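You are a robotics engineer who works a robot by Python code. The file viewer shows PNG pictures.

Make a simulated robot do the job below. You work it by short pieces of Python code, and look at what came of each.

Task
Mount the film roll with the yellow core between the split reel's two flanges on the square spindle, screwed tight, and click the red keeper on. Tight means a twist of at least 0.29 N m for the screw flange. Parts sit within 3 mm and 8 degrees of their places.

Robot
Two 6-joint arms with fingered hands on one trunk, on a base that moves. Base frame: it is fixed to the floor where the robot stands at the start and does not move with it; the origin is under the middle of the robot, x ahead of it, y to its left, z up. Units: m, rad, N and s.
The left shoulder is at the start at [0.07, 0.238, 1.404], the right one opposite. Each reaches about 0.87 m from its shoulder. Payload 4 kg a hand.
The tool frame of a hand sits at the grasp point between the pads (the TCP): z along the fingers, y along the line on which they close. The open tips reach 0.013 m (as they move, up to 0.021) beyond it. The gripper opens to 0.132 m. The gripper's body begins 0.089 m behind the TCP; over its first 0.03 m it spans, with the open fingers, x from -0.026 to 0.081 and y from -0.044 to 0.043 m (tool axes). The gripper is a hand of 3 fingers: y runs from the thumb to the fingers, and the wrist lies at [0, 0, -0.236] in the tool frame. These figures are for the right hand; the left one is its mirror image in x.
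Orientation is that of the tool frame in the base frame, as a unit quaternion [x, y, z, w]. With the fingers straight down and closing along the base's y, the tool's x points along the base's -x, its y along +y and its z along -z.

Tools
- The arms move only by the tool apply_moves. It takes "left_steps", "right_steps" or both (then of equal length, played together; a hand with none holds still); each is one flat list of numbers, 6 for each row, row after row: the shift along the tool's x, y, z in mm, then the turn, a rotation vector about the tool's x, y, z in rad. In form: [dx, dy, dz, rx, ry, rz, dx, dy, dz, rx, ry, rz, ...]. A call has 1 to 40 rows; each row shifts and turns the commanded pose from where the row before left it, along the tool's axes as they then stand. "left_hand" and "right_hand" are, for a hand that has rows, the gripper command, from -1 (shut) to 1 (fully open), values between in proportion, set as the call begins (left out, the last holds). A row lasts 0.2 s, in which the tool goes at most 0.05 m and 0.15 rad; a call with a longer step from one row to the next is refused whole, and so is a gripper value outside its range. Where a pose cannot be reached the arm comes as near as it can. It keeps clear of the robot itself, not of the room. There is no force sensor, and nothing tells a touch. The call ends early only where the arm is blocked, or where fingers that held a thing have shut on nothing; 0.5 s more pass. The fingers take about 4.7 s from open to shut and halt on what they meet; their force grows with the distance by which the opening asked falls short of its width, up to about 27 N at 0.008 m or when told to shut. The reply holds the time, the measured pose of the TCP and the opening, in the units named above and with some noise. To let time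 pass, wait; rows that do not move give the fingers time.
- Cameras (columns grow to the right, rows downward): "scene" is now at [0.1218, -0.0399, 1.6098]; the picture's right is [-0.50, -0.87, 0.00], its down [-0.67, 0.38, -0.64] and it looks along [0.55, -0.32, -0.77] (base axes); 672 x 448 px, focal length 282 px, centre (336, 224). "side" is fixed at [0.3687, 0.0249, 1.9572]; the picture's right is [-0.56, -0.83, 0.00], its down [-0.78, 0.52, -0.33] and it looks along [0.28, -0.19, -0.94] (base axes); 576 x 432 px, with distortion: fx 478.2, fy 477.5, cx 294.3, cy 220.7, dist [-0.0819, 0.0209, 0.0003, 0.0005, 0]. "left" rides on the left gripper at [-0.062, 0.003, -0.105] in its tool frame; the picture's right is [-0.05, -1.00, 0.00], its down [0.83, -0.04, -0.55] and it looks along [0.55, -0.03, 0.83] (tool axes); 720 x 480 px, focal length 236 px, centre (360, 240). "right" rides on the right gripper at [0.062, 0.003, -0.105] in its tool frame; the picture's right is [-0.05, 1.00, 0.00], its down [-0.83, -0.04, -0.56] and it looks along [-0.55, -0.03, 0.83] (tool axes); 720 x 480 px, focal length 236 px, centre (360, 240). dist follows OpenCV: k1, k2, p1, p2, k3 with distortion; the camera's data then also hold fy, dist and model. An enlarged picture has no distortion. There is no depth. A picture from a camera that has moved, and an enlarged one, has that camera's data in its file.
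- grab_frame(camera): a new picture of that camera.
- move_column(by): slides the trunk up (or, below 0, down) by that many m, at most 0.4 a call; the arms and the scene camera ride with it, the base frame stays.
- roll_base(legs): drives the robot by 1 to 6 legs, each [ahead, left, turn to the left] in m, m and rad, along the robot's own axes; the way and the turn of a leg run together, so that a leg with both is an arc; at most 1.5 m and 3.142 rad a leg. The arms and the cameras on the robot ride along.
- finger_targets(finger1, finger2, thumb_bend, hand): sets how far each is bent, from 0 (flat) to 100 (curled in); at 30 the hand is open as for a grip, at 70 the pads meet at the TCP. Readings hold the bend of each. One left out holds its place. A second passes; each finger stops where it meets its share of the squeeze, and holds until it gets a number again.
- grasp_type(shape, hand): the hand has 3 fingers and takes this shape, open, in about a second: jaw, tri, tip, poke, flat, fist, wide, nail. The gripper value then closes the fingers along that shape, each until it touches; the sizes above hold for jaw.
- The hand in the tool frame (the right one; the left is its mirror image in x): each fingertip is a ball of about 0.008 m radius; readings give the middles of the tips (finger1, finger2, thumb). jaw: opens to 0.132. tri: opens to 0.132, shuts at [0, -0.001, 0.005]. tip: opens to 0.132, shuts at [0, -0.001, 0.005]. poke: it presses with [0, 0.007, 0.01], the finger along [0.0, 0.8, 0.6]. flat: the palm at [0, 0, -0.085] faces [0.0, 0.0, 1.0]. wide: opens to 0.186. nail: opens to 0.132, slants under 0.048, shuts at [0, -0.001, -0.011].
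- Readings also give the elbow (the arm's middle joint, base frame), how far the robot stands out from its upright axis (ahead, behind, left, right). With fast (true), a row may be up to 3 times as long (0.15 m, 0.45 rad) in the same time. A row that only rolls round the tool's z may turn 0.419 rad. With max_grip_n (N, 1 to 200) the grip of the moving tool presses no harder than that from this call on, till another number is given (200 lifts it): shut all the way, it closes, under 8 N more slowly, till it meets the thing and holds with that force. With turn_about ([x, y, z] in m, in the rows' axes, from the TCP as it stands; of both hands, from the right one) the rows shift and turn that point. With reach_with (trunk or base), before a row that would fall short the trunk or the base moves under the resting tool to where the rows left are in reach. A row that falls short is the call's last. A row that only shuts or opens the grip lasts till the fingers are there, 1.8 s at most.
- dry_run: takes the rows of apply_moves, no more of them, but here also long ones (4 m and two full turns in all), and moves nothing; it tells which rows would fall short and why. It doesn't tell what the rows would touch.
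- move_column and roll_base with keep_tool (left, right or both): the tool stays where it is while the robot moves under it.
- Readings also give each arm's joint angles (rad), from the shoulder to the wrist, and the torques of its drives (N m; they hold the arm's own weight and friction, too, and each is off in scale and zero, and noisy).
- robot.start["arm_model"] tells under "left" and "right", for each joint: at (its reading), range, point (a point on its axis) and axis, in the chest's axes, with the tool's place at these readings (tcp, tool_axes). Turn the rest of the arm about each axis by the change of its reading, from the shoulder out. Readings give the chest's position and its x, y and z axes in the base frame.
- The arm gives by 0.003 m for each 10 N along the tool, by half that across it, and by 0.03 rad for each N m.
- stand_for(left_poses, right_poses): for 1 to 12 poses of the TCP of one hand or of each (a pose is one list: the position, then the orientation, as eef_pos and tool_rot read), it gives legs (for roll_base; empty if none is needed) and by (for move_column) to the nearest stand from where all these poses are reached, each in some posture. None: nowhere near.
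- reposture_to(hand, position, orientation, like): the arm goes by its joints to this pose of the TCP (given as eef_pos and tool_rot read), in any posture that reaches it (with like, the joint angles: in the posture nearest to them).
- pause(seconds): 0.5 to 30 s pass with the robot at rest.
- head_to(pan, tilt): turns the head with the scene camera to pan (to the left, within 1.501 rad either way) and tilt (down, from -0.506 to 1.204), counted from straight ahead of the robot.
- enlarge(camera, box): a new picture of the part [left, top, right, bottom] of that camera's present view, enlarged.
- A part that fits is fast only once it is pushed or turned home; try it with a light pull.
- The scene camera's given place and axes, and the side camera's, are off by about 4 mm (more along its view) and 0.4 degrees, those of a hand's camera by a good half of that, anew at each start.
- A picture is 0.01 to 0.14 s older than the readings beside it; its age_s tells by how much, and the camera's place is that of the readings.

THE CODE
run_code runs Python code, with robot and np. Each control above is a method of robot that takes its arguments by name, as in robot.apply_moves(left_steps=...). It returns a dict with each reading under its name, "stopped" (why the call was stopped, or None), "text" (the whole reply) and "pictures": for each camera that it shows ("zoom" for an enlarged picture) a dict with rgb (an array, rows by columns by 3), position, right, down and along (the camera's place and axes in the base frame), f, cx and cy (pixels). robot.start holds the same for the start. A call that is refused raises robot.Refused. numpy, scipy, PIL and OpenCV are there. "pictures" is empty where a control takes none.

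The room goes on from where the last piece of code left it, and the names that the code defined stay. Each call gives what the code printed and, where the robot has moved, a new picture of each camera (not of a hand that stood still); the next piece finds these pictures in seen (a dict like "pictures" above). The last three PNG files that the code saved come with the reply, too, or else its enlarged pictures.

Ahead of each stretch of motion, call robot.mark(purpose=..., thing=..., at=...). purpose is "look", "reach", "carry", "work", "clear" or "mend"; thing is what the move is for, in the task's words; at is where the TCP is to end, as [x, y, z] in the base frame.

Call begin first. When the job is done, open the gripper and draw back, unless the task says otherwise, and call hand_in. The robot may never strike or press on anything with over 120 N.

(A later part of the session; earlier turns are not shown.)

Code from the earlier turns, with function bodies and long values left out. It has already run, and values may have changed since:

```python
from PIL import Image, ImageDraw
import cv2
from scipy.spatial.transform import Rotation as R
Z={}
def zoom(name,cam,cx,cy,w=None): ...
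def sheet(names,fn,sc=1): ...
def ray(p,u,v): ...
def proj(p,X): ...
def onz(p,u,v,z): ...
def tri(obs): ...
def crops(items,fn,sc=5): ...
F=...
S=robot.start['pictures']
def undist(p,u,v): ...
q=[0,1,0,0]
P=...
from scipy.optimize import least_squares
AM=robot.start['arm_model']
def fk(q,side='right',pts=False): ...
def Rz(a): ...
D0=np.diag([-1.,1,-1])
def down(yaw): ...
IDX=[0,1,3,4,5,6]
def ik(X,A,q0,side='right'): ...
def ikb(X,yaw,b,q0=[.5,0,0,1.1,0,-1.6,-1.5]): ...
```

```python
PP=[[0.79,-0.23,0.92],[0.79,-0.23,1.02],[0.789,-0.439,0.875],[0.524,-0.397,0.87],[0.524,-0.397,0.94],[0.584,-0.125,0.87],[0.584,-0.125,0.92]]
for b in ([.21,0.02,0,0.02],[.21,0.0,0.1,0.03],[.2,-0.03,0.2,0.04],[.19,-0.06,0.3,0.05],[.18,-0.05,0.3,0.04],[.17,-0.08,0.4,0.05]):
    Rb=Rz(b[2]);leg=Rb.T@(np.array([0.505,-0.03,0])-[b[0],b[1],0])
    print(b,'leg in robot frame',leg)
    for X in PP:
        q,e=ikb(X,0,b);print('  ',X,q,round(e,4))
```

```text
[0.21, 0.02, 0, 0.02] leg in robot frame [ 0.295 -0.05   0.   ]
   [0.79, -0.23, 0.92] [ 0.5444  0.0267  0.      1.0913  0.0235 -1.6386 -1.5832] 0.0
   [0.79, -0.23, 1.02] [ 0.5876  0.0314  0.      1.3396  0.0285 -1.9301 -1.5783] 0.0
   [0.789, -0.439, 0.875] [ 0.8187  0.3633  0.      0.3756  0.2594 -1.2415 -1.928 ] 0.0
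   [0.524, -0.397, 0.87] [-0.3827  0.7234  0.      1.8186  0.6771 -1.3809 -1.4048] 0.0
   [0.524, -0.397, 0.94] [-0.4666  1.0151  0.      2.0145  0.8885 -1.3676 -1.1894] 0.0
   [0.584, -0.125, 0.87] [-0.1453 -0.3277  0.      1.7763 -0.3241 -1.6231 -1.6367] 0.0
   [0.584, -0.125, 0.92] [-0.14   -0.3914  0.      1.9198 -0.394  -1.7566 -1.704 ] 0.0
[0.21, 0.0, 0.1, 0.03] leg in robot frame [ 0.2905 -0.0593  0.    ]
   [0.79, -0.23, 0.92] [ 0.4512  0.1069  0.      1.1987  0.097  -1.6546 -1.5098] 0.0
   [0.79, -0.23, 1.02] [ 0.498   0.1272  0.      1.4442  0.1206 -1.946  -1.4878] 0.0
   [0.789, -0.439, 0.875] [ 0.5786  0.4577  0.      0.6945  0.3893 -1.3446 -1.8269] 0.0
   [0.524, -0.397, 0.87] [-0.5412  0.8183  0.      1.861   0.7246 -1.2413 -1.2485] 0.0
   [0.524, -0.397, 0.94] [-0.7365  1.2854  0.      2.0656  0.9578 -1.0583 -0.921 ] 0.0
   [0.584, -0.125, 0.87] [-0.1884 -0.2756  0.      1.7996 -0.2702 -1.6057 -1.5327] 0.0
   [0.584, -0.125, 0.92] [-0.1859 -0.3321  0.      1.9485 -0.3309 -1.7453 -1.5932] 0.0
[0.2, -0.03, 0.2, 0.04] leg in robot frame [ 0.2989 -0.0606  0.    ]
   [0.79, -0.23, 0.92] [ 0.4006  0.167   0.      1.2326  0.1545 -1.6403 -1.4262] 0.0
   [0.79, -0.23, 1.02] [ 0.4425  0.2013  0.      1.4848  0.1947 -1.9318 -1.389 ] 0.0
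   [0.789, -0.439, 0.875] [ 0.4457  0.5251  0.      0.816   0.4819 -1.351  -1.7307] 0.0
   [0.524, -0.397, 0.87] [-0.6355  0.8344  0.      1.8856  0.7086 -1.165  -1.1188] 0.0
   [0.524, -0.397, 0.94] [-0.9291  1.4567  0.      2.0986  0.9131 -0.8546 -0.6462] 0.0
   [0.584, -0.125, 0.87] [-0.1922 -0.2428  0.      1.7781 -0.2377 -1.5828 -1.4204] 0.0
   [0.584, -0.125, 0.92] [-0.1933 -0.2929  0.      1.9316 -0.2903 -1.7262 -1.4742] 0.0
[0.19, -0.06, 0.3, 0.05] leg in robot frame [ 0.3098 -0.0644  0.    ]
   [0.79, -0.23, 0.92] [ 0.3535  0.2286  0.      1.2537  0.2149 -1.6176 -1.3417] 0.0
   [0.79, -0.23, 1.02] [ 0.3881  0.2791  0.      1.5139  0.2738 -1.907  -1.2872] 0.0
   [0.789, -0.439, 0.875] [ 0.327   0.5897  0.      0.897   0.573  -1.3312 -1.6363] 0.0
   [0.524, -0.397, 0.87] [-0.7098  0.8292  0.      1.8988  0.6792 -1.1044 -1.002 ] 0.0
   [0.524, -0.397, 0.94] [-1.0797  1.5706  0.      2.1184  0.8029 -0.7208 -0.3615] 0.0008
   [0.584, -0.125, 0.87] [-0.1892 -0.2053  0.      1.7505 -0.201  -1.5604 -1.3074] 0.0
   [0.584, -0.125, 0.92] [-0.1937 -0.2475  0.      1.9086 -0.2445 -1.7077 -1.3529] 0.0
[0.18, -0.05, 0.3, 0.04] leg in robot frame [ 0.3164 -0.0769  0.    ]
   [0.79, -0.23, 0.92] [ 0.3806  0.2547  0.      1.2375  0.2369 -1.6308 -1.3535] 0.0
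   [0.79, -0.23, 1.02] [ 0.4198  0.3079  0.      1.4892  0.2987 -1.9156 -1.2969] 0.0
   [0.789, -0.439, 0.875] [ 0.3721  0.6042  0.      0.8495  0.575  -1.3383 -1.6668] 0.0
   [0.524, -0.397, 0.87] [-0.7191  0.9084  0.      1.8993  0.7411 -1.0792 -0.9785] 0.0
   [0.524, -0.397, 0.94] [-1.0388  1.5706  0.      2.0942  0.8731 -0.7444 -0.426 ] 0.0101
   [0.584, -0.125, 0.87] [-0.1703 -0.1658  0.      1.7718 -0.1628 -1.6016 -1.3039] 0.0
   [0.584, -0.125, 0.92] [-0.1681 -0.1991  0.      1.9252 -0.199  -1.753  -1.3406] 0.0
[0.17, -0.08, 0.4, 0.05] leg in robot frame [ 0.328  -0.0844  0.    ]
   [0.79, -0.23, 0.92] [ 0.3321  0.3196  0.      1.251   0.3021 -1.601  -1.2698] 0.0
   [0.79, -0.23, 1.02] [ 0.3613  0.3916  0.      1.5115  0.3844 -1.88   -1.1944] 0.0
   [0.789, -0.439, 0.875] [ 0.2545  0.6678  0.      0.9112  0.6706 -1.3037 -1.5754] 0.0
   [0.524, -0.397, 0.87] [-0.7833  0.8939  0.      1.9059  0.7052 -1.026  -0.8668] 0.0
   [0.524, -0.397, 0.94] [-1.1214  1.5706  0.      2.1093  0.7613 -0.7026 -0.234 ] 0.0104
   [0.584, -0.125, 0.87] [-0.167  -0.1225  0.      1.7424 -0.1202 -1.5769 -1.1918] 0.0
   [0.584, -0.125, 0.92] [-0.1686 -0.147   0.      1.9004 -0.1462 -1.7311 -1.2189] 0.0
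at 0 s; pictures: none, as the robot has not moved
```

```python
from scipy.ndimage import map_coordinates, gaussian_filter
def backz(p,uv,z):
    uv=np.atleast_2d(uv)
    d=p['along']+np.outer((uv[:,0]-p['cx'])/p['f'],p['right'])+np.outer((uv[:,1]-p['cy'])/p['f'],p['down'])
    return p['position']+d*((z-p['position'][2])/d[:,2])[:,None]
def circ(c,r,n=120,a0=0,a1=2*np.pi):
    a=np.linspace(a0,a1,n,endpoint=False)
    return np.array(c)+r*np.stack([np.cos(a),np.sin(a),0*a],1)
def edges(p,uv,nr,k,thr=5):
    if '_g' not in p: p['_g']=gaussian_filter(p['rgb'].astype(float),(0.7,0.7,0))
    g=p['_g'];s=np.arange(-k-1,k+1.01,0.25)
    Q=uv[:,None,:]+s[None,:,None]*nr[:,None,:]
    V=np.stack([map_coordinates(g[...,c],[Q[...,1]-.5,Q[...,0]-.5],order=1,mode='nearest') for c in range(3)],-1)
    G=np.linalg.norm(V[:,4:]-V[:,:-4],axis=-1);ss=s[2:-2]
    j=G.argmax(1);ok=(j>1)&(j<G.shape[1]-2)&(G.max(1)>thr)
    H,W=g.shape[:2];ok&=(uv[:,0]>3)&(uv[:,0]<W-3)&(uv[:,1]>3)&(uv[:,1]<H-3)
    out=[]
    for i in np.where(ok)[0]:
        a,b,c=G[i,j[i]-2],G[i,j[i]],G[i,j[i]+2];d=0.5*(a-c)/(a-2*b+c-1e-9)*0.5
        out.append(uv[i]+nr[i]*(ss[j[i]]+d))
    return np.array(out).reshape(-1,2)
def fitc(p,c,r,ks=(8,4,2),fixr=False,arcs=None,mask=None,thr=5):
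    c=np.array(c,float)
    for k in ks:
        A=np.linspace(0,2*np.pi,180,endpoint=False) if arcs is None else np.concatenate([np.radians(np.arange(a,b,1.5)) for a,b in arcs])
        X=lambda A:c+r*np.stack([np.cos(A),np.sin(A),0*A],1)
        uv=proj(p,X(A));t=proj(p,X(A+.01))-uv;t/=np.linalg.norm(t,axis=1)[:,None];nr=t[:,::-1]*[1,-1]
        E=edges(p,uv,nr,k,thr)
        if mask is not None: E=E[mask(E)]
        B=backz(p,E,c[2])[:,:2];sc=p['f']/((c-p['position'])@p['along'])
        f=lambda x:(np.linalg.norm(B-x[:2],axis=1)-(r if fixr else x[2]))*sc
        s=least_squares(f,[c[0],c[1],r],loss='cauchy',f_scale=max(k/6,0.35),x_scale=1e-3)
        c[:2]=s.x[:2]
        if not fixr:r=s.x[2]
    inl=np.abs(s.fun)<0.9
    return dict(c=c,r=r,E=E[inl],rms=s.fun[inl].std(),n=int(inl.sum()),p=p)
def show(ps,fn,sc=1):
    ims=[]
    for p,curves in ps:
        im=Image.fromarray(p['rgb']);im=im.resize((im.width*sc,im.height*sc),Image.BICUBIC);d=ImageDraw.Draw(im)
        for cu in curves:
            uv=proj(p,cu) if cu.shape[1]==3 else cu
            for u,v in uv*sc: d.point((int(u),int(v)),fill=(0,255,0)); 
        ims.append(im)
    o=Image.new('RGB',(sum(i.width for i in ims),max(i.height for i in ims)));x=0
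    for i in ims:o.paste(i,(x,0));x+=i.width
    o.save(fn)
OBS=[]  # (feature, camera, shot id, fit)
def add(feat,n,uv,z,r,shot,**kw):
    p=Z[n];c=backz(p,uv,z)[0] if len(uv)==2 else np.array(uv)
    f=fitc(p,c,r,**kw);cam=[x for x in ('side','scene','right','left') if x in n][0]
    OBS[:]=[o for o in OBS if not(o[0]==feat and o[1]==cam and o[2]==shot)]
    OBS.append((feat,cam,shot,f));print(feat,n,f['c'],round(f['r']*1000,2),f['n'],round(f['rms'],2));return f
G0={'sp_top':(0.9473,0.0028),'collar':(0.900,0.022),'hub_fl':(0.8585,0.0625),'nut_fl':(0.8585,0.0625),'roll':(0.874,0.025),'nut_top':(0.874,0.011)}
for k,(z,r) in G0.items():
    for n,u,v in F[k]: add(k,n,(u,v),z,r,0,ks=(3,2) if k=='sp_top' else (10,5,2))
for n,u,v in F['roll']: add('roll_in',n,(u,v),0.874,0.013,0,ks=(4,2))
HH={'hub_side':[(284,136),(385,224),(289,311),(188,221)],'hub_scene':[(340,182),(403,233),(329,278),(267,225)],'hub_right':[(318,301),(272,210),(415,188),(455,281)]}
NH={'nut_side':[(307,127),(388,251),(261,318),(182,192)],'nut_right':[(269,328),(259,161),(462,171),(456,337)]}
for n,l in HH.items():
    for i,uv in enumerate(l): add('hh%d'%i,n,uv,0.8585,0.0105,0,ks=(4,2))
for n,l in NH.items():
    for i,uv in enumerate(l): add('nh%d'%i,n,uv,0.8585,0.0105,0,ks=(4,2))
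add('nh2','nut_scene',(311,285),0.8585,0.0105,0,ks=(4,2));add('nh3','nut_scene',(259,199),0.8585,0.0105,0,ks=(4,2))
def showobs(names,fn): show([(Z[n],[o[3]['E'] for o in OBS if o[3]['p'] is Z[n]]) for n in names],fn)
showobs(['hub_side','hub_scene','hub_right'],'a.png');showobs(['nut_side','nut_scene','nut_right'],'b.png')
```

```text
sp_top sp_side [ 0.7883 -0.2245  0.9473] 2.8 180 0.15
sp_top sp_scene [ 0.7958 -0.2344  0.9473] 2.85 180 0.16
sp_top sp_right [ 0.7877 -0.2316  0.9473] 2.79 171 0.21
collar sp_side [ 0.7882 -0.2245  0.9   ] 22.07 172 0.17
collar sp_scene [ 0.796  -0.2346  0.9   ] 22.37 170 0.21
collar sp_right [ 0.788  -0.2315  0.9   ] 22.03 167 0.22
hub_fl hub_side [ 0.7876 -0.4332  0.8585] 64.02 180 0.18
hub_fl hub_scene [ 0.7956 -0.4456  0.8585] 64.9 180 0.28
hub_fl hub_right [ 0.7872 -0.44    0.8585] 64.1 179 0.28
nut_fl nut_side [ 0.524  -0.3934  0.8585] 64.06 180 0.19
nut_fl nut_scene [ 0.529  -0.4024  0.8585] 64.77 154 0.25
nut_fl nut_right [ 0.5238 -0.3978  0.8585] 64.34 180 0.24
roll roll_side [ 0.5765 -0.2383  0.874 ] 25.0 180 0.14
roll roll_scene [ 0.5821 -0.2466  0.874 ] 25.23 180 0.17
roll roll_right [ 0.5769 -0.2434  0.874 ] 25.02 180 0.19
nut_top nut_side [ 0.5238 -0.3928  0.874 ] 11.36 139 0.14
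nut_top nut_right [ 0.5231 -0.3976  0.874 ] 11.34 180 0.18
roll_in roll_side [ 0.5765 -0.2383  0.874 ] 12.84 180 0.13
roll_in roll_scene [ 0.5821 -0.2466  0.874 ] 12.84 180 0.15
roll_in roll_right [ 0.5769 -0.2434  0.874 ] 12.83 180 0.19
hh0 hub_side [ 0.823  -0.4576  0.8585] 10.85 180 0.12
hh1 hub_side [ 0.7631 -0.4686  0.8585] 10.85 180 0.12
hh2 hub_side [ 0.7523 -0.4088  0.8585] 10.85 180 0.12
hh3 hub_side [ 0.8121 -0.3978  0.8585] 10.85 180 0.13
hh0 hub_scene [ 0.8313 -0.4707  0.8585] 10.92 152 0.21
hh1 hub_scene [ 0.7705 -0.4811  0.8585] 10.91 180 0.15
hh2 hub_scene [ 0.7598 -0.4205  0.8585] 10.9 180 0.17
hh3 hub_scene [ 0.8205 -0.41    0.8585] 10.92 180 0.16
hh0 hub_right [ 0.8223 -0.4648  0.8585] 10.82 139 0.2
hh1 hub_right [ 0.7625 -0.4753  0.8585] 10.84 180 0.22
hh2 hub_right [ 0.7522 -0.4153  0.8585] 10.84 180 0.18
hh3 hub_right [ 0.812  -0.4047  0.8585] 10.83 180 0.2
nh0 nut_side [ 0.5512 -0.4267  0.8585] 10.87 180 0.13
nh1 nut_side [ 0.4906 -0.4206  0.8585] 10.87 180 0.11
nh2 nut_side [ 0.4969 -0.36    0.8585] 10.87 180 0.14
nh3 nut_side [ 0.5574 -0.3661  0.8585] 10.87 180 0.13
nh0 nut_right [ 0.5509 -0.4315  0.8585] 10.88 180 0.19
nh1 nut_right [ 0.4902 -0.4249  0.8585] 10.89 180 0.17
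nh2 nut_right [ 0.4968 -0.3641  0.8585] 10.89 180 0.16
nh3 nut_right [ 0.5575 -0.3707  0.8585] 10.87 180 0.17
nh2 nut_scene [ 0.5017 -0.3685  0.8585] 10.85 180 0.15
nh3 nut_scene [ 0.5628 -0.3753  0.8585] 10.86 180 0.14
at 0 s; pictures: a.png, b.png
```

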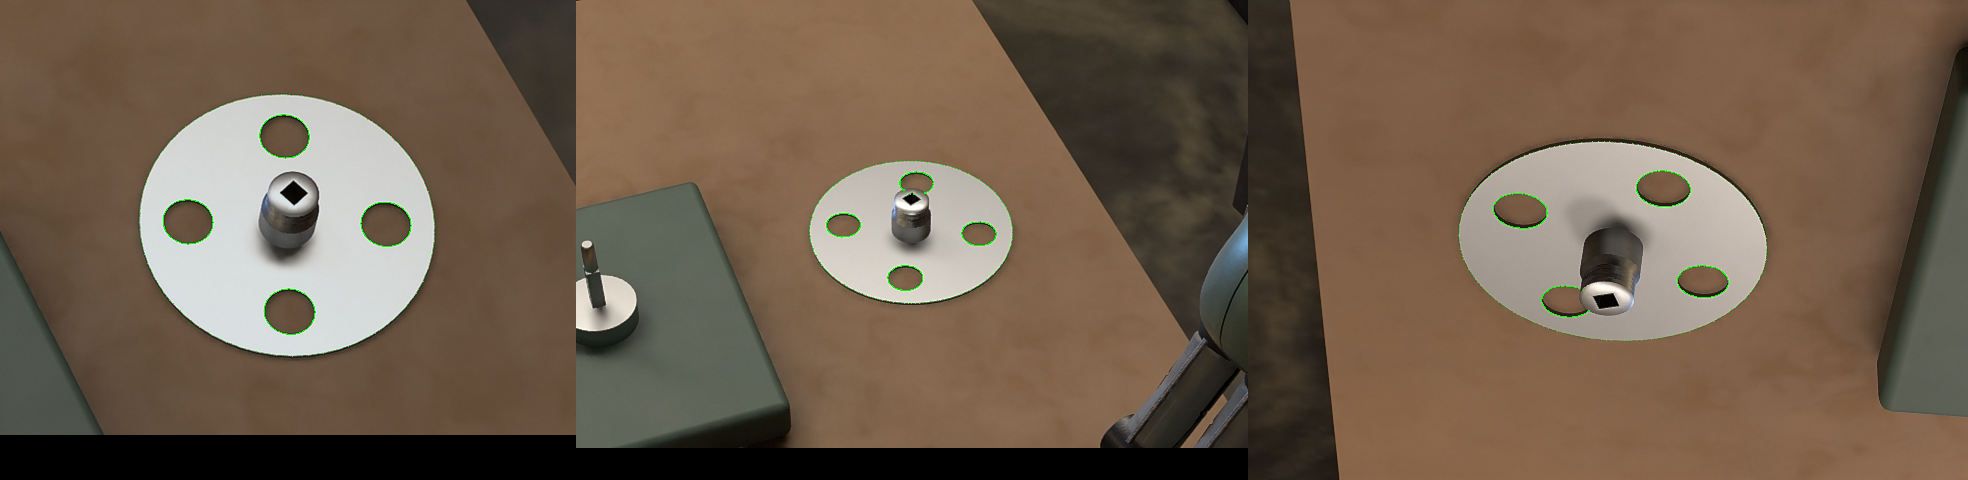

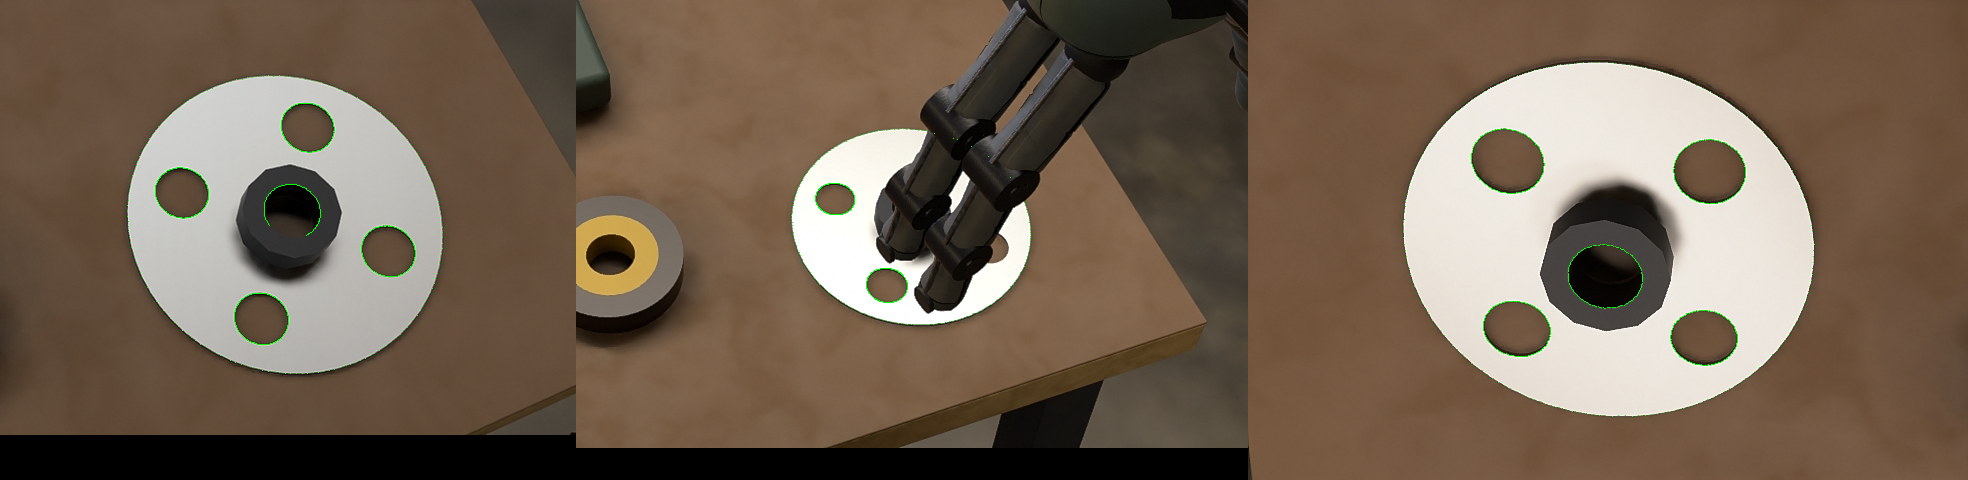

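```python
def sq(n,pts,z):
    B=backz(Z[n],np.array(pts),z)[:,:2]
    d=np.diff(np.vstack([B,B[:1]]),axis=0) if len(B)==4 else np.diff(B,axis=0)
    print(n,B.mean(0),np.linalg.norm(d,axis=1)*1000,(np.degrees(np.arctan2(d[:,1],d[:,0]))+45)%90-45)
sq('hub_side',[(250+348/8,165+121/8),(250+464/8,165+226/8),(250+353/8,165+325/8),(250+238/8,165+220/8)],0.886)
sq('hub_right',[(322+(1461-1280)/8,220+609/8),(322+(1627-1280)/8,220+585/8),(322+(1675-1280)/8,220+686/8),(322+(1514-1280)/8,220+712/8)],0.886)
sq('sp_side',[(225+238/5,150+334/5),(225+278/5,150+410/5),(225+363/5,150+374/5)],0.9)
sq('sp_right',[(290+(1370-1100)/5,160+370/5),(290+(1394-1100)/5,160+311/5),(290+(1491-1100)/5,160+315/5)],0.9)
sq('sp_side',[(25,107),(270,8)],0.885);sq('sp_side',[(400,17),(560,340)],0.885)
# heights along the axis
def zaxis(n,uv,xy):
    o,d=ray(Z[n],*uv);t=((np.array(xy)-o[:2])@d[:2])/(d[:2]@d[:2]);return (o+t*d)
print('square top',zaxis('sp_right',(371,286.2),(0.788-0.0041,-0.2315)))
print('hub top',zaxis('hub_right',(358,301),(0.7872,-0.44)))
print('hub shoulder',zaxis('hub_right',(362,254),(0.7872-0.0122,-0.44+.0027)))
print('hub foot',zaxis('hub_right',(365,227.5),(0.7872-0.0122,-0.44+.0027)))
p=Z['hub_side'];s=((np.array([0.7876,-0.4332,0.87])-p['position'])@p['along'])/p['f'];print('hub dia',(318.7-261)*s,'thread',(319-268)*s*.99)
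for n,u,v in F['keep']: add('keep',n,(u,v),0.877,0.0115,0,ks=(3,2))
for n,u,v in F['roll']: add('roll_out',n,(u,v),0.874,0.038,0,ks=(4,2))
sq('nut_right',[(293,275),(425,275)],0.874)
robot.mark(purpose='reach',thing='split reel flange with the square hub',at=[0.597,-0.32,1.17])
r=robot.move_column(by=0.03)
r=robot.roll_base(legs=[[0.215,-0.01,0.06]])
print(r['text'])
```

```text
hub_side [ 0.7872 -0.4327] [8.6685 8.5591 8.6177 8.5362] [ 9.2543 10.2199  9.0951 10.5643]
hub_right [ 0.7855 -0.4396] [8.6767 8.2743 8.5502 8.5008] [ 9.6638  9.6299 11.1758 10.5034]
sp_side [ 0.7871 -0.2231] [7.5127 7.5675] [-7.7702 -8.8562]
sp_right [ 0.7868 -0.2325] [7.4909 7.6506] [-10.3733  -6.7838]
sp_side [ 0.889  -0.2218] [111.907] [-9.235]
sp_side [ 0.7669 -0.3059] [160.5308] [-10.3545]
square top [ 0.7839 -0.2315  0.9277]
hub top [ 0.7872 -0.4401  0.8847]
hub shoulder [ 0.7748 -0.4384  0.8716]
hub foot [ 0.7747 -0.4387  0.8585]
hub dia 0.02489378425596285 thread 0.021783139810807012
keep roll_side [ 0.5816 -0.1208  0.877 ] 12.09 139 0.3
keep roll_scene [ 0.5875 -0.1281  0.877 ] 12.23 132 0.35
keep roll_right [ 0.5826 -0.1262  0.877 ] 12.26 149 0.41
roll_out roll_side [ 0.5765 -0.2383  0.874 ] 37.99 164 0.16
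roll_out roll_scene [ 0.582  -0.2466  0.874 ] 38.36 180 0.22
roll_out roll_right [ 0.5768 -0.2434  0.874 ] 38.02 178 0.2
nut_right [ 0.5224 -0.397 ] [40.3583] [-2.9497]
clock: 3.5
left_eef_pos: [0.8557, 0.271, 1.0504]
left_tool_rot: [-0.029, 1.0, 0.0, 0.0]
left_opening: 0.132
left_shape: jaw
left_bend: [30.0, 30.0, 30.0]
left_fingertips: [[-0.0116, 0.0739, 0.0044], [0.0117, 0.074, 0.005], [0.0003, -0.0755, 0.0038]]
left_joint angles: [0.89, 0.0, 0.0, 0.885, 0.0, -1.775, 1.573]
left_joint torques: [14.61, 0.06, -1.25, 8.4, 0.39, -0.24, 0.02]
left_elbow: [0.5346, 0.2536, 1.2539]
right_eef_pos: [0.5948, -0.3171, 1.1701]
right_tool_rot: [-0.03, 1.0, 0.0, -0.002]
right_opening: 0.1318
right_shape: jaw
right_bend: [30.0, 30.0, 30.0]
right_fingertips: [[0.012, 0.0744, 0.0051], [-0.0124, 0.074, 0.0054], [0.0005, -0.0746, 0.0041]]
right_joint angles: [-0.36, 2.246, 0.0, 2.332, -1.326, 0.85, 2.367]
right_joint torques: [8.95, 7.59, 0.83, -1.7, -0.06, 0.09, -0.01]
right_elbow: [0.4102, -0.4818, 1.6099]
trunk travel left (down, up): [-0.879, 0.061]
robot x, y, heading: [0.211, -0.0008, 0.058]
stands out: [0.745, 0.254, 0.32, 0.57]
chest position: [0.2186, -0.0036, 1.4322]
chest axes: [[0.9983, 0.0587, -0.0039], [-0.0587, 0.9983, 0.0007], [0.0039, -0.0005, 1.0]]
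head pan, tilt: [-0.522, 0.876]
at 4 s; pictures: scene, right, left, side
```

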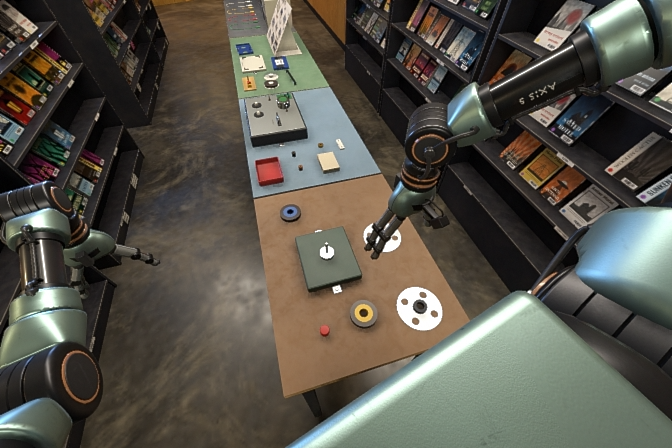

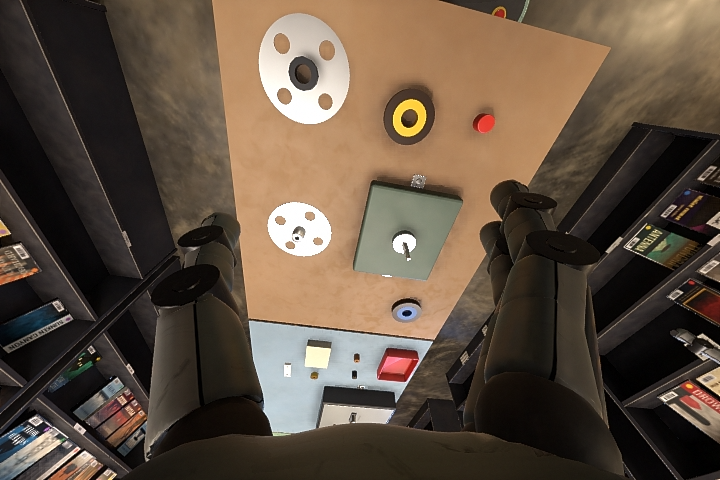

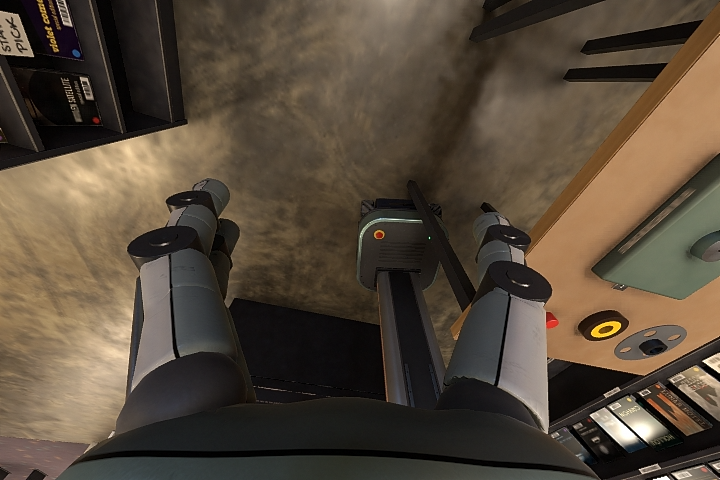

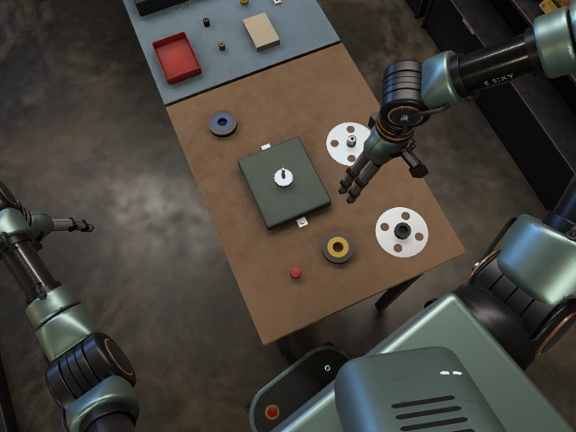

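```python
last=r
FEAT={}
for f,cam,shot,o in OBS:
    if cam=='right': FEAT[f]=np.r_[o['c'],o['r']]
CAL={c:np.zeros(6) for c in ('side','scene','right','left')};SH={}
def corr(p,x):
    A=np.stack([p['right'],p['down'],p['along']],1)
    A2=A@cv2.Rodrigues(np.array(x[3:6],float))[0]
    q=dict(p);q['position']=p['position']+A@x[:3];q['right'],q['down'],q['along']=A2.T
    return q
def cp(p,cam,shot=None): return corr(p,CAL[cam]+SH.get((cam,shot),0))
def bundle(verbose=True):
    fs=sorted({o[0] for o in OBS});cams=sorted({o[1] for o in OBS});shs=sorted({(o[1],o[2]) for o in OBS if o[1]!='side'})
    x0=np.concatenate([FEAT[f] for f in fs]+[CAL[c] for c in cams]+[SH.get(s,np.zeros(6)) for s in shs])
    nf,nc=4*len(fs),6*len(cams)
    data=[(fs.index(f),cams.index(c),shs.index((c,s)) if c!='side' else None,{k:v for k,v in o['p'].items() if k not in('rgb','_g')},o['E'][::max(1,len(o['E'])//16)],
           3.0 if f in('hub_fl','nut_fl','keep','roll_out') or f[:2] in('hh','nh') else 1.0) for f,c,s,o in OBS]
    def res(x):
        Fv=x[:nf].reshape(-1,4);C=x[nf:nf+nc].reshape(-1,6);Sv=x[nf+nc:].reshape(-1,6);out=[]
        for fi,ci,si,p,E,w in data:
            q=corr(p,C[ci]+(Sv[si] if si is not None else 0));v=Fv[fi]
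            B=backz(q,E,v[2]);sc=q['f']/((v[:3]-q['position'])@q['along'])
            out.append((np.linalg.norm(B[:,:2]-v[:2],axis=1)-v[3])/(w*np.hypot(0.5/sc,0.0001)))
        for c,v in zip(cams,C):
            k=0.6 if c in('right','left') else 1
            out.append(v/(k*np.array([.003,.003,.006,.005,.005,.005])))
        for v in Sv: out.append(v/np.array([.0003]*3+[.0015]*3))
        g=lambda n:Fv[fs.index(n)]
        out.append((g('sp_top')[:2]-g('collar')[:2])/1e-4)
        out.append([(g('hub_fl')[2]-g('nut_fl')[2])/2e-4])
        return np.concatenate(out)
    s=least_squares(res,x0,x_scale=1e-3,loss='soft_l1',f_scale=2,max_nfev=12)
    x=s.x;sd=np.sqrt(np.diag(np.linalg.pinv(s.jac.T@s.jac)))
    for i,f in enumerate(fs):
        FEAT[f]=x[4*i:4*i+4]
        if verbose and f[:2] not in('hh','nh'):print(f,FEAT[f],(sd[4*i:4*i+3]*1000).round(2))
    for i,c in enumerate(cams):
        CAL[c]=x[nf+6*i:nf+6*i+6]
        if verbose:print(c,(CAL[c]*1000).round(2),(sd[nf+6*i:nf+6*i+6]*1000).round(2))
    for i,sx in enumerate(shs):
        SH[sx]=x[nf+nc+6*i:nf+nc+6*i+6]
        if verbose:print(sx,(SH[sx]*1000).round(2))
    print('cost',s.cost,len(s.fun))
bundle(False)
GR={'sp':(['collar','sp_top'],0.045),'hub':(['hub_fl','hh0','hh1','hh2','hh3'],0.07),'nut':(['nut_fl','nut_top','nh0','nh1','nh2','nh3'],0.07),'roll':(['roll','roll_in'],0.045),'keep':(['keep'],0.03)}
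def zoomat(name,cam,X,rad):
    full=robot.grab_frame(camera=cam)['pictures'][cam];H,W=full['rgb'].shape[:2]
    uv=proj(cp(full,cam),circ(X,rad,24));c=(uv.max(0)+uv.min(0))/2;e=uv.max(0)-uv.min(0)
    w=min(max(W/6,e[0],e[1]*W/H),W*0.95);h=w*H/W
    c=np.clip(c,[w/2,h/2],[W-w/2,H-h/2])
    return zoom(name,cam,c[0],c[1],w)
def observe(cam,groups,shot,ks=(8,4,2)):
    names=[]
    for g in groups:
        fl,rad=GR[g];n=f'{g}_{cam}{shot}';p=zoomat(n,cam,np.mean([FEAT[f][:3] for f in fl],0),rad);names.append(n)
        q=cp(p,cam);off=np.zeros(2)
        for i,f in enumerate(fl):
            uv=proj(q,FEAT[f][:3])
            try:
                o=add(f,n,uv+off,FEAT[f][2],FEAT[f][3],shot,ks=ks if i==0 else (4,2))
                if i==0: off=proj(p,o['c'])-uv
            except Exception as e: print(f,'fail',e)
    return names
n1=observe('right',['sp','hub','nut','roll','keep'],1);n2=observe('scene',['sp','nut','roll'],1)
showobs(n1[:3],'a.png');showobs(n2,'b.png')
bundle()
```

```text
cost 19.411983083177883 855
collar sp_right1 [ 0.7901 -0.2308  0.8991] 22.2 167 0.17
sp_top sp_right1 [ 0.7902 -0.2308  0.9463] 2.83 180 0.16
hub_fl hub_right1 [ 0.7873 -0.4403  0.859 ] 64.36 180 0.18
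hh0 hub_right1 [ 0.8228 -0.4653  0.8588] 10.89 180 0.17
hh1 hub_right1 [ 0.7624 -0.4757  0.859 ] 10.9 180 0.17
hh2 hub_right1 [ 0.752  -0.4154  0.859 ] 10.89 180 0.17
hh3 hub_right1 [ 0.8123 -0.4049  0.8589] 10.88 180 0.17
nut_fl nut_right1 [ 0.5227 -0.3977  0.859 ] 64.44 180 0.15
nut_top nut_right1 [ 0.5227 -0.3976  0.8735] 11.43 167 0.17
nh0 nut_right1 [ 0.5498 -0.4314  0.8593] 10.92 180 0.14
nh1 nut_right1 [ 0.4889 -0.4247  0.8592] 10.96 180 0.13
nh2 nut_right1 [ 0.4957 -0.3639  0.8593] 10.97 180 0.15
nh3 nut_right1 [ 0.5565 -0.3706  0.8592] 10.93 180 0.13
roll roll_right1 [ 0.5769 -0.2428  0.8736] 25.15 180 0.17
roll_in roll_right1 [ 0.5769 -0.2428  0.8736] 12.92 180 0.19
keep keep_right1 [ 0.5835 -0.1249  0.8759] 12.37 137 0.36
collar sp_scene1 [ 0.7944 -0.2338  0.8991] 22.45 170 0.2
sp_top sp_scene1 [ 0.7943 -0.2337  0.9463] 2.98 180 0.18
nut_fl nut_scene1 [ 0.5267 -0.4008  0.859 ] 64.58 180 0.2
nut_top nut_scene1 [ 0.5265 -0.4005  0.8735] 11.36 180 0.16
nh0 nut_scene1 [ 0.5538 -0.4346  0.8593] 10.86 180 0.13
nh1 nut_scene1 [ 0.4928 -0.4278  0.8592] 10.88 180 0.12
nh2 nut_scene1 [ 0.4994 -0.3668  0.8593] 10.88 180 0.14
nh3 nut_scene1 [ 0.5604 -0.3737  0.8592] 10.85 180 0.13
roll roll_scene1 [ 0.5805 -0.2456  0.8736] 25.2 180 0.15
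roll_in roll_scene1 [ 0.5805 -0.2456  0.8736] 12.87 180 0.15
collar [ 0.7887 -0.2299  0.9024  0.0221] [2.22 1.78 2.68]
hub_fl [ 0.7868 -0.4379  0.8625  0.0639] [2.37 1.91 2.74]
keep [ 0.5833 -0.1251  0.8786  0.0122] [2.   1.67 2.69]
nut_fl [ 0.5239 -0.3963  0.8625  0.0639] [2.07 1.74 2.73]
nut_top [ 0.5239 -0.3963  0.8764  0.0113] [2.06 1.73 2.68]
roll [ 0.5772 -0.2425  0.8766  0.025 ] [2.02 1.67 2.68]
roll_in [ 0.5772 -0.2425  0.8765  0.0128] [2.02 1.67 2.68]
roll_out [ 0.5772 -0.2425  0.8764  0.038 ] [2.04 1.68 2.7 ]
sp_top [ 0.7887 -0.2299  0.9494  0.0028] [2.21 1.76 2.64]
right [ 0.64  0.18 -0.13 -2.5   1.38 -2.07] [1.52 1.45 2.72 1.41 1.66 1.72]
scene [ 0.41 -0.62  1.72 -4.89 -2.04 -1.06] [1.56 1.54 2.67 1.52 1.85 1.8 ]
side [2.04 0.38 1.17 3.86 1.36 5.11] [1.77 1.71 2.86 1.35 1.52 1.68]
('right', 0) [ 0.05  0.09 -0.12 -1.17 -0.26 -0.07]
('right', 1) [-0.03 -0.08  0.12  0.52  0.61 -0.42]
('scene', 0) [ 0.    0.01 -0.12 -0.16 -0.26  0.28]
('scene', 1) [ 0.   -0.01  0.13 -0.24  0.08 -0.37]
cost 32.86494406982552 1310
at 4 s; pictures: none, as the robot has not moved
```

```python
def chest(r): return np.array(r['chest position']),np.array(r['chest axes']).T
def ikw(X,A,q0=None):
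    c,C=chest(last)
    return ik(C.T@(np.array(X)-c),C.T@A,last['right_joint angles'] if q0 is None else q0)
yawH=-np.pi+0.34
X=[0.787,-0.438,1.01]
q,e=ikw(X,down(yawH),[.6,.4,0,1.0,.3,-1.6,1.0]);print(q,e)
print(ikw([0.787,-0.438,0.88],down(yawH),q))
q0=np.array(last['right_joint angles']);c,C=chest(last)
for t in np.linspace(0,1,9):
    p,a=fk(q0+(q-q0)*t);print(c+C@p,a[:,2])
robot.mark(purpose='reach',thing='split reel flange with the square hub',at=[0.787,-0.438,0.882])
last=robot.reposture_to(hand='right',position=X,orientation=list(R.from_matrix(down(yawH)).as_quat()),like=[float(v) for v in q])
print(last['text'])
```

```text
[ 0.5438  0.5166  0.      1.1877  0.4464 -1.7729  1.0999] 7.850462293418876e-17
(array([ 0.5975,  0.4106,  0.    ,  0.7227,  0.3435, -1.372 ,  0.9791]), np.float64(2.9893669801409083e-16))
[ 0.5918 -0.3155  1.1705] [ 0.0028  0.0021 -1.    ]
[ 0.7044 -0.259   1.233 ] [ 0.3894  0.4163 -0.8217]
[ 0.8121 -0.2833  1.346 ] [ 0.7729  0.5054 -0.3837]
[ 0.8765 -0.3949  1.4445] [0.9724 0.2259 0.058 ]
[ 0.8884 -0.5486  1.4636] [ 0.9373 -0.259   0.2333]
[ 0.8668 -0.6697  1.3805] [ 0.7442 -0.667   0.0355]
[ 0.8381 -0.6943  1.2306] [ 0.5041 -0.7603 -0.4098]
[ 0.814  -0.6048  1.0857] [ 0.2667 -0.4845 -0.8331]
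[ 0.7871 -0.438   1.01  ] [ 0.0039 -0.0007 -1.    ]
clock: 9.5
left_eef_pos: [0.8541, 0.271, 1.0519]
left_tool_rot: [-0.029, 1.0, 0.001, 0.0]
left_opening: 0.132
left_shape: jaw
left_bend: [30.0, 30.0, 30.0]
left_fingertips: [[-0.0116, 0.0739, 0.0044], [0.0117, 0.074, 0.005], [0.0003, -0.0755, 0.0038]]
left_joint angles: [0.89, 0.0, 0.0, 0.885, 0.0, -1.775, 1.573]
left_joint torques: [15.52, 0.39, -1.28, 8.19, 0.38, -0.05, 0.08]
left_elbow: [0.5346, 0.2536, 1.2539]
right_eef_pos: [0.7869, -0.4372, 1.009]
right_tool_rot: [0.986, 0.168, -0.002, -0.001]
right_opening: 0.1319
right_shape: jaw
right_bend: [30.0, 30.0, 30.0]
right_fingertips: [[0.012, 0.0744, 0.0051], [-0.0124, 0.074, 0.0054], [0.0005, -0.0746, 0.0041]]
right_joint angles: [0.534, 0.52, 0.0, 1.206, 0.456, -1.782, 1.11]
right_joint torques: [13.49, 8.01, 0.8, 5.34, 0.07, -0.05, -0.03]
right_elbow: [0.4712, -0.3859, 1.2086]
trunk travel left (down, up): [-0.879, 0.061]
robot x, y, heading: [0.2108, -0.0008, 0.058]
stands out: [0.744, 0.254, 0.32, 0.552]
chest position: [0.2169, -0.0045, 1.4322]
chest axes: [[0.9983, 0.0586, -0.0033], [-0.0586, 0.9983, 0.0008], [0.0034, -0.0006, 1.0]]
head pan, tilt: [-0.522, 0.876]
at 9 s; pictures: scene, right, side
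```

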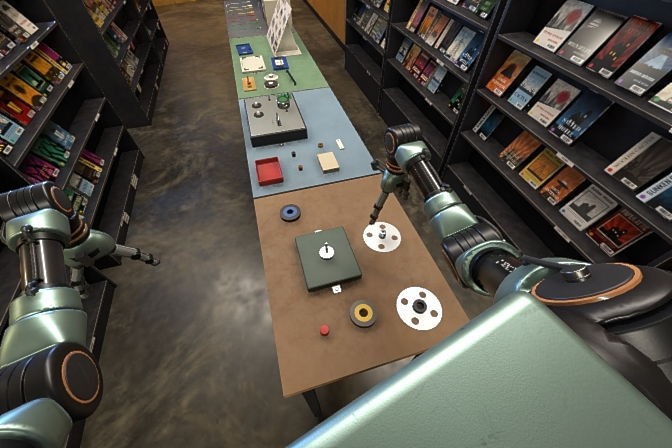

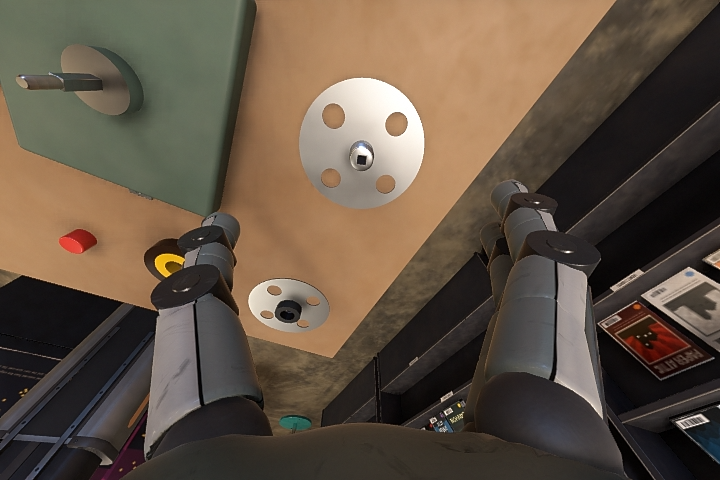

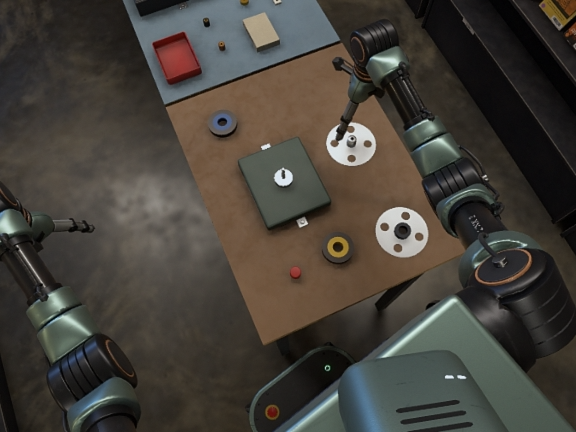

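```python
n1=observe('right',['sp','hub','nut'],2,ks=(14,8,4,2));n2=observe('scene',['sp','hub','nut','roll'],2)
showobs(n1[:3],'a.png')
bundle()
```

```text
collar sp_right2 [ 0.7914 -0.2308  0.9024] 22.06 157 0.18
sp_top sp_right2 [ 0.7912 -0.2307  0.9494] 2.76 175 0.18
hub_fl hub_right2 [ 0.7888 -0.4394  0.8625] 63.98 180 0.17
hh0 hub_right2 [ 0.8238 -0.4643  0.8624] 10.88 180 0.14
hh1 hub_right2 [ 0.7639 -0.4745  0.8624] 10.88 180 0.15
hh2 hub_right2 [ 0.7536 -0.4146  0.8625] 10.9 180 0.18
hh3 hub_right2 [ 0.8135 -0.4043  0.8625] 10.9 180 0.15
nut_fl nut_right2 [ 0.5266 -0.3965  0.8625] 63.71 174 0.39
nut_top nut_right2 [ 0.5265 -0.3966  0.8764] 11.3 170 0.22
nh0 nut_right2 [ 0.5533 -0.43    0.8625] 10.85 172 0.23
nh1 nut_right2 [ 0.4932 -0.4233  0.8624] 10.84 162 0.21
nh2 nut_right2 [ 0.4998 -0.363   0.8625] 10.83 180 0.22
nh3 nut_right2 [ 0.5599 -0.3697  0.8624] 10.84 180 0.2
collar sp_scene2 [ 0.7924 -0.2328  0.9024] 22.34 170 0.18
sp_top sp_scene2 [ 0.7923 -0.2327  0.9494] 2.94 180 0.15
hub_fl hub_scene2 [ 0.7905 -0.442   0.8625] 64.43 172 0.23
hh0 hub_scene2 [ 0.826  -0.467   0.8624] 10.85 169 0.13
hh1 hub_scene2 [ 0.7657 -0.4773  0.8624] 10.85 180 0.15
hh2 hub_scene2 [ 0.755  -0.4171  0.8625] 10.85 180 0.12
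hh3 hub_scene2 [ 0.8153 -0.4067  0.8625] 10.84 180 0.14
nut_fl nut_scene2 [ 0.5261 -0.3992  0.8625] 64.28 180 0.21
nut_top nut_scene2 [ 0.526  -0.3991  0.8764] 11.33 180 0.14
nh0 nut_scene2 [ 0.5531 -0.4328  0.8625] 10.84 180 0.13
nh1 nut_scene2 [ 0.4924 -0.4261  0.8624] 10.84 180 0.14
nh2 nut_scene2 [ 0.499  -0.3654  0.8625] 10.83 180 0.13
nh3 nut_scene2 [ 0.5597 -0.3722  0.8624] 10.82 180 0.12
roll roll_scene2 [ 0.5797 -0.2447  0.8766] 25.09 180 0.15
roll_in roll_scene2 [ 0.5797 -0.2448  0.8765] 12.81 180 0.16
collar [ 0.7893 -0.2315  0.9026  0.022 ] [0.47 0.49 2.13]
hub_fl [ 0.7874 -0.4394  0.8626  0.0639] [0.46 0.41 2.16]
keep [ 0.5842 -0.1267  0.8786  0.0122] [0.51 0.55 2.14]
nut_fl [ 0.5247 -0.3976  0.8626  0.0639] [0.3  0.36 2.15]
nut_top [ 0.5247 -0.3976  0.8765  0.0113] [0.29 0.34 2.14]
roll [ 0.5781 -0.244   0.8766  0.025 ] [0.36 0.4  2.13]
roll_in [ 0.5781 -0.2439  0.8766  0.0128] [0.36 0.4  2.13]
roll_out [ 0.578  -0.2439  0.8765  0.0379] [0.43 0.42 2.16]
sp_top [ 0.7893 -0.2315  0.9495  0.0028] [0.46 0.48 2.11]
right [-0.5   0.5   0.65 -2.91  1.16 -2.31] [0.44 1.19 1.77 0.99 1.28 1.46]
scene [ 1.01 -1.21  3.1  -4.5  -1.41 -0.65] [0.97 1.43 2.   1.17 1.47 1.51]
side [ 2.54 -0.06  2.6   4.75  1.72  5.71] [1.35 1.28 2.51 1.01 1.22 1.43]
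('right', 0) [ 0.06  0.24 -0.15 -1.38 -0.5   0.55]
('right', 1) [-0.05 -0.03 -0.13  0.46  0.02  0.05]
('right', 2) [-0.03 -0.18  0.3   0.14  0.79 -1.22]
('scene', 0) [-0.04 -0.   -0.07 -0.02 -0.52  0.36]
('scene', 1) [ 0.01 -0.01  0.15 -0.19  0.1  -0.35]
('scene', 2) [ 0.04  0.01 -0.07 -0.16  0.29 -0.06]
cost 52.119241299433554 1803
at 9 s; pictures: none, as the robot has not moved
```

```python
from scipy.spatial.transform import Slerp
CMD=[np.array(X,float),down(yawH)]
def pose(r=None):
    r=r or last;return np.array(r['right_eef_pos']),R.from_quat(r['right_tool_rot']).as_matrix()
def yawof(A): return np.arctan2(-A[1,0],-A[0,0])
def rep():
    p,A=pose();print('t',last['clock'],'stop',last['stopped'],'pos',p,'err mm',((p-CMD[0])*1000).round(1),'roterr',R.from_matrix(A@CMD[1].T).as_rotvec().round(4),'open',last['right_opening'])
    print('   q',last['right_joint angles'],'tau',last['right_joint torques'],'tips',last['right_fingertips'],'bend',last['right_bend'],'chest',last['chest position'])
def rows(path):
    p,A=CMD;out=[]
    for X,B in path:
        out+=list(A.T@(np.array(X)-p)*1000)+list(R.from_matrix(A.T@B).as_rotvec());p,A=np.array(X),B
    return [float(v) for v in out]
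def gv(w): return float(np.clip(w/0.066-1,-1,1))
def run(path,hand=None,quiet=False,**kw):
    global last
    if hand is not None: kw['right_hand']=hand
    last=robot.apply_moves(right_steps=rows(path),**kw)
    CMD[:]=[np.array(path[-1][0],float),path[-1][1]]
    if not quiet: rep()
    if last['stopped']: print(last['text'])
    return last
def line(X,A=None,n=5,frm=None,ease=True):
    p,B=frm or CMD;A=B if A is None else A;rv=R.from_matrix(A@B.T).as_rotvec()
    t=np.arange(1,n+1)/n
    if ease:t=0.5*t+0.5*(3*t*t-2*t**3)
    return [(p+(np.array(X)-p)*s,R.from_rotvec(rv*s).as_matrix()@B) for s in t]
run(line([0.7874,-0.4400,0.900],n=11),hand=gv(0.052));
```

```text
t 12.1 stop None pos [ 0.787  -0.4392  0.8998] err mm [-0.4  0.8 -0.2] roterr [ 0.0013  0.0043 -0.0025] open 0.0519
   q [0.56, 0.431, 0.0, 0.845, 0.367, -1.457, 1.009] tau [14.91, 6.57, 0.6, 5.55, -0.06, 0.09, -0.11] tips [[0.0116, 0.034, 0.0053], [-0.0119, 0.0329, 0.0046], [-0.0008, -0.0354, 0.0036]] bend [55.0, 55.0, 54.0] chest [0.217, -0.0044, 1.4322]
at 12 s; pictures: scene, right, side
```

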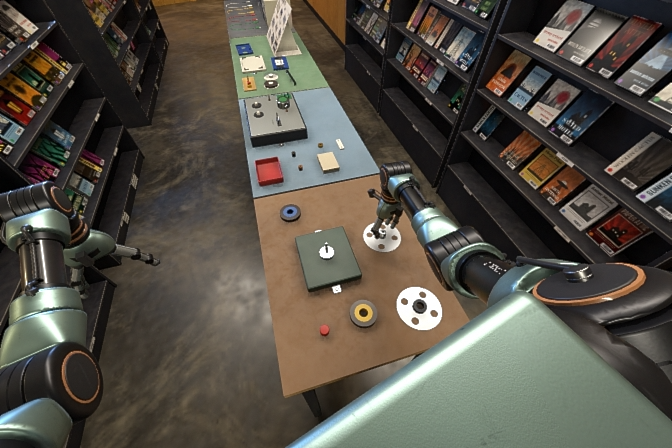

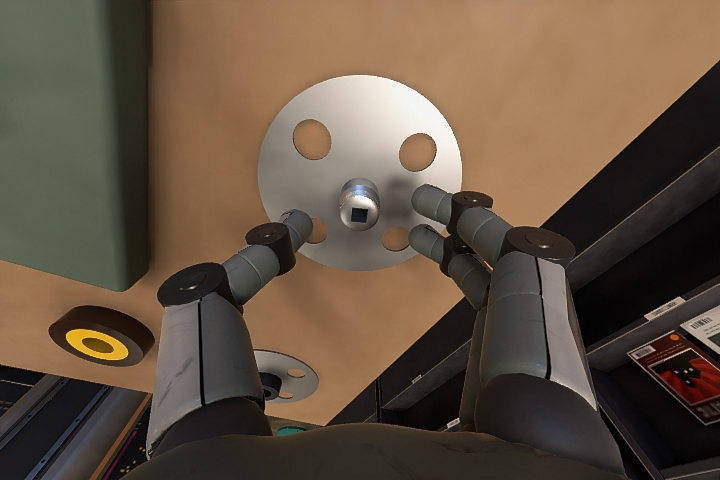

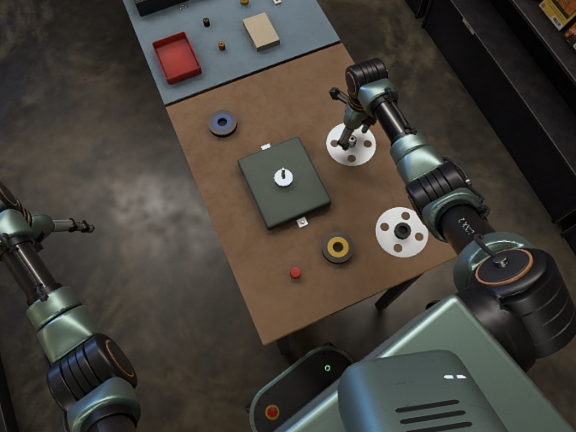

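```python
GR['hub2']=(['hub_fl','hh0','hh3'],0.07)
n1=observe('right',['hub2','roll'],3,ks=(10,4,2))
bundle()
def tips(r=None):
    r=r or last;p,A=pose(r);return p+np.array(r['right_fingertips'])@A.T
def ball(q,X,r=0.008):
    d=X-q['position'];d/=np.linalg.norm(d);a=np.cross(d,[0,0.3,1]);a/=np.linalg.norm(a);b=np.cross(d,a);t=np.linspace(0,2*np.pi,150)
    return X+r*(np.outer(np.cos(t),a)+np.outer(np.sin(t),b))
L=[]
for cam in('side','scene','right'):
    q=cp(zoomat('t_'+cam,cam,[0.787,-0.439,0.885],0.05),cam);L.append((q,[ball(q,t) for t in tips()]))
show(L,'a.png');showobs(n1,'b.png')
```

```text
hub_fl hub2_right3 [ 0.7887 -0.4399  0.8626] 64.2 106 0.14
hh0 hub2_right3 [ 0.8239 -0.4648  0.8627] 10.91 180 0.14
hh3 hub2_right3 [ 0.8135 -0.4046  0.8627] 10.94 180 0.15
roll roll_right3 [ 0.5791 -0.2432  0.8766] 25.03 176 0.34
roll_in roll_right3 [ 0.5791 -0.2432  0.8766] 12.87 180 0.36
collar [ 0.7893 -0.2318  0.9028  0.022 ] [0.41 0.43 2.13]
hub_fl [ 0.7873 -0.4395  0.8628  0.0638] [0.38 0.36 2.14]
keep [ 0.5843 -0.1271  0.8788  0.0122] [0.48 0.47 2.14]
nut_fl [ 0.5249 -0.3978  0.8627  0.0638] [0.25 0.3  2.14]
nut_top [ 0.5249 -0.3978  0.8766  0.0113] [0.23 0.28 2.13]
roll [ 0.5782 -0.2442  0.8768  0.0249] [0.32 0.34 2.12]
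roll_in [ 0.5782 -0.2442  0.8768  0.0128] [0.32 0.34 2.12]
roll_out [ 0.5782 -0.2442  0.8766  0.0379] [0.39 0.36 2.16]
sp_top [ 0.7893 -0.2318  0.9496  0.0028] [0.4  0.42 2.12]
right [-0.74  0.68  0.99 -2.42  1.39 -2.03] [0.39 1.2  1.78 0.88 1.16 1.38]
scene [ 1.18 -1.43  3.91 -4.6  -1.34 -0.45] [0.95 1.43 1.93 1.13 1.45 1.49]
side [ 2.78 -0.37  3.6   4.73  1.72  5.9 ] [1.32 1.25 2.41 0.96 1.19 1.42]
('right', 0) [ 0.07  0.29 -0.13 -1.86 -0.61  0.5 ]
('right', 1) [-0.05 -0.06 -0.16  0.21 -0.19 -0.08]
('right', 2) [ 0.16 -0.22  0.05 -0.14  0.99 -1.2 ]
('right', 3) [-0.21  0.02  0.27  1.01  0.18  0.23]
('scene', 0) [-0.06 -0.02 -0.05  0.06 -0.63  0.4 ]
('scene', 1) [ 0.02 -0.01  0.14 -0.23  0.16 -0.36]
('scene', 2) [ 0.05  0.02 -0.08 -0.2   0.34 -0.08]
cost 57.507323863528384 1894
at 12 s; pictures: a.png, b.png
```

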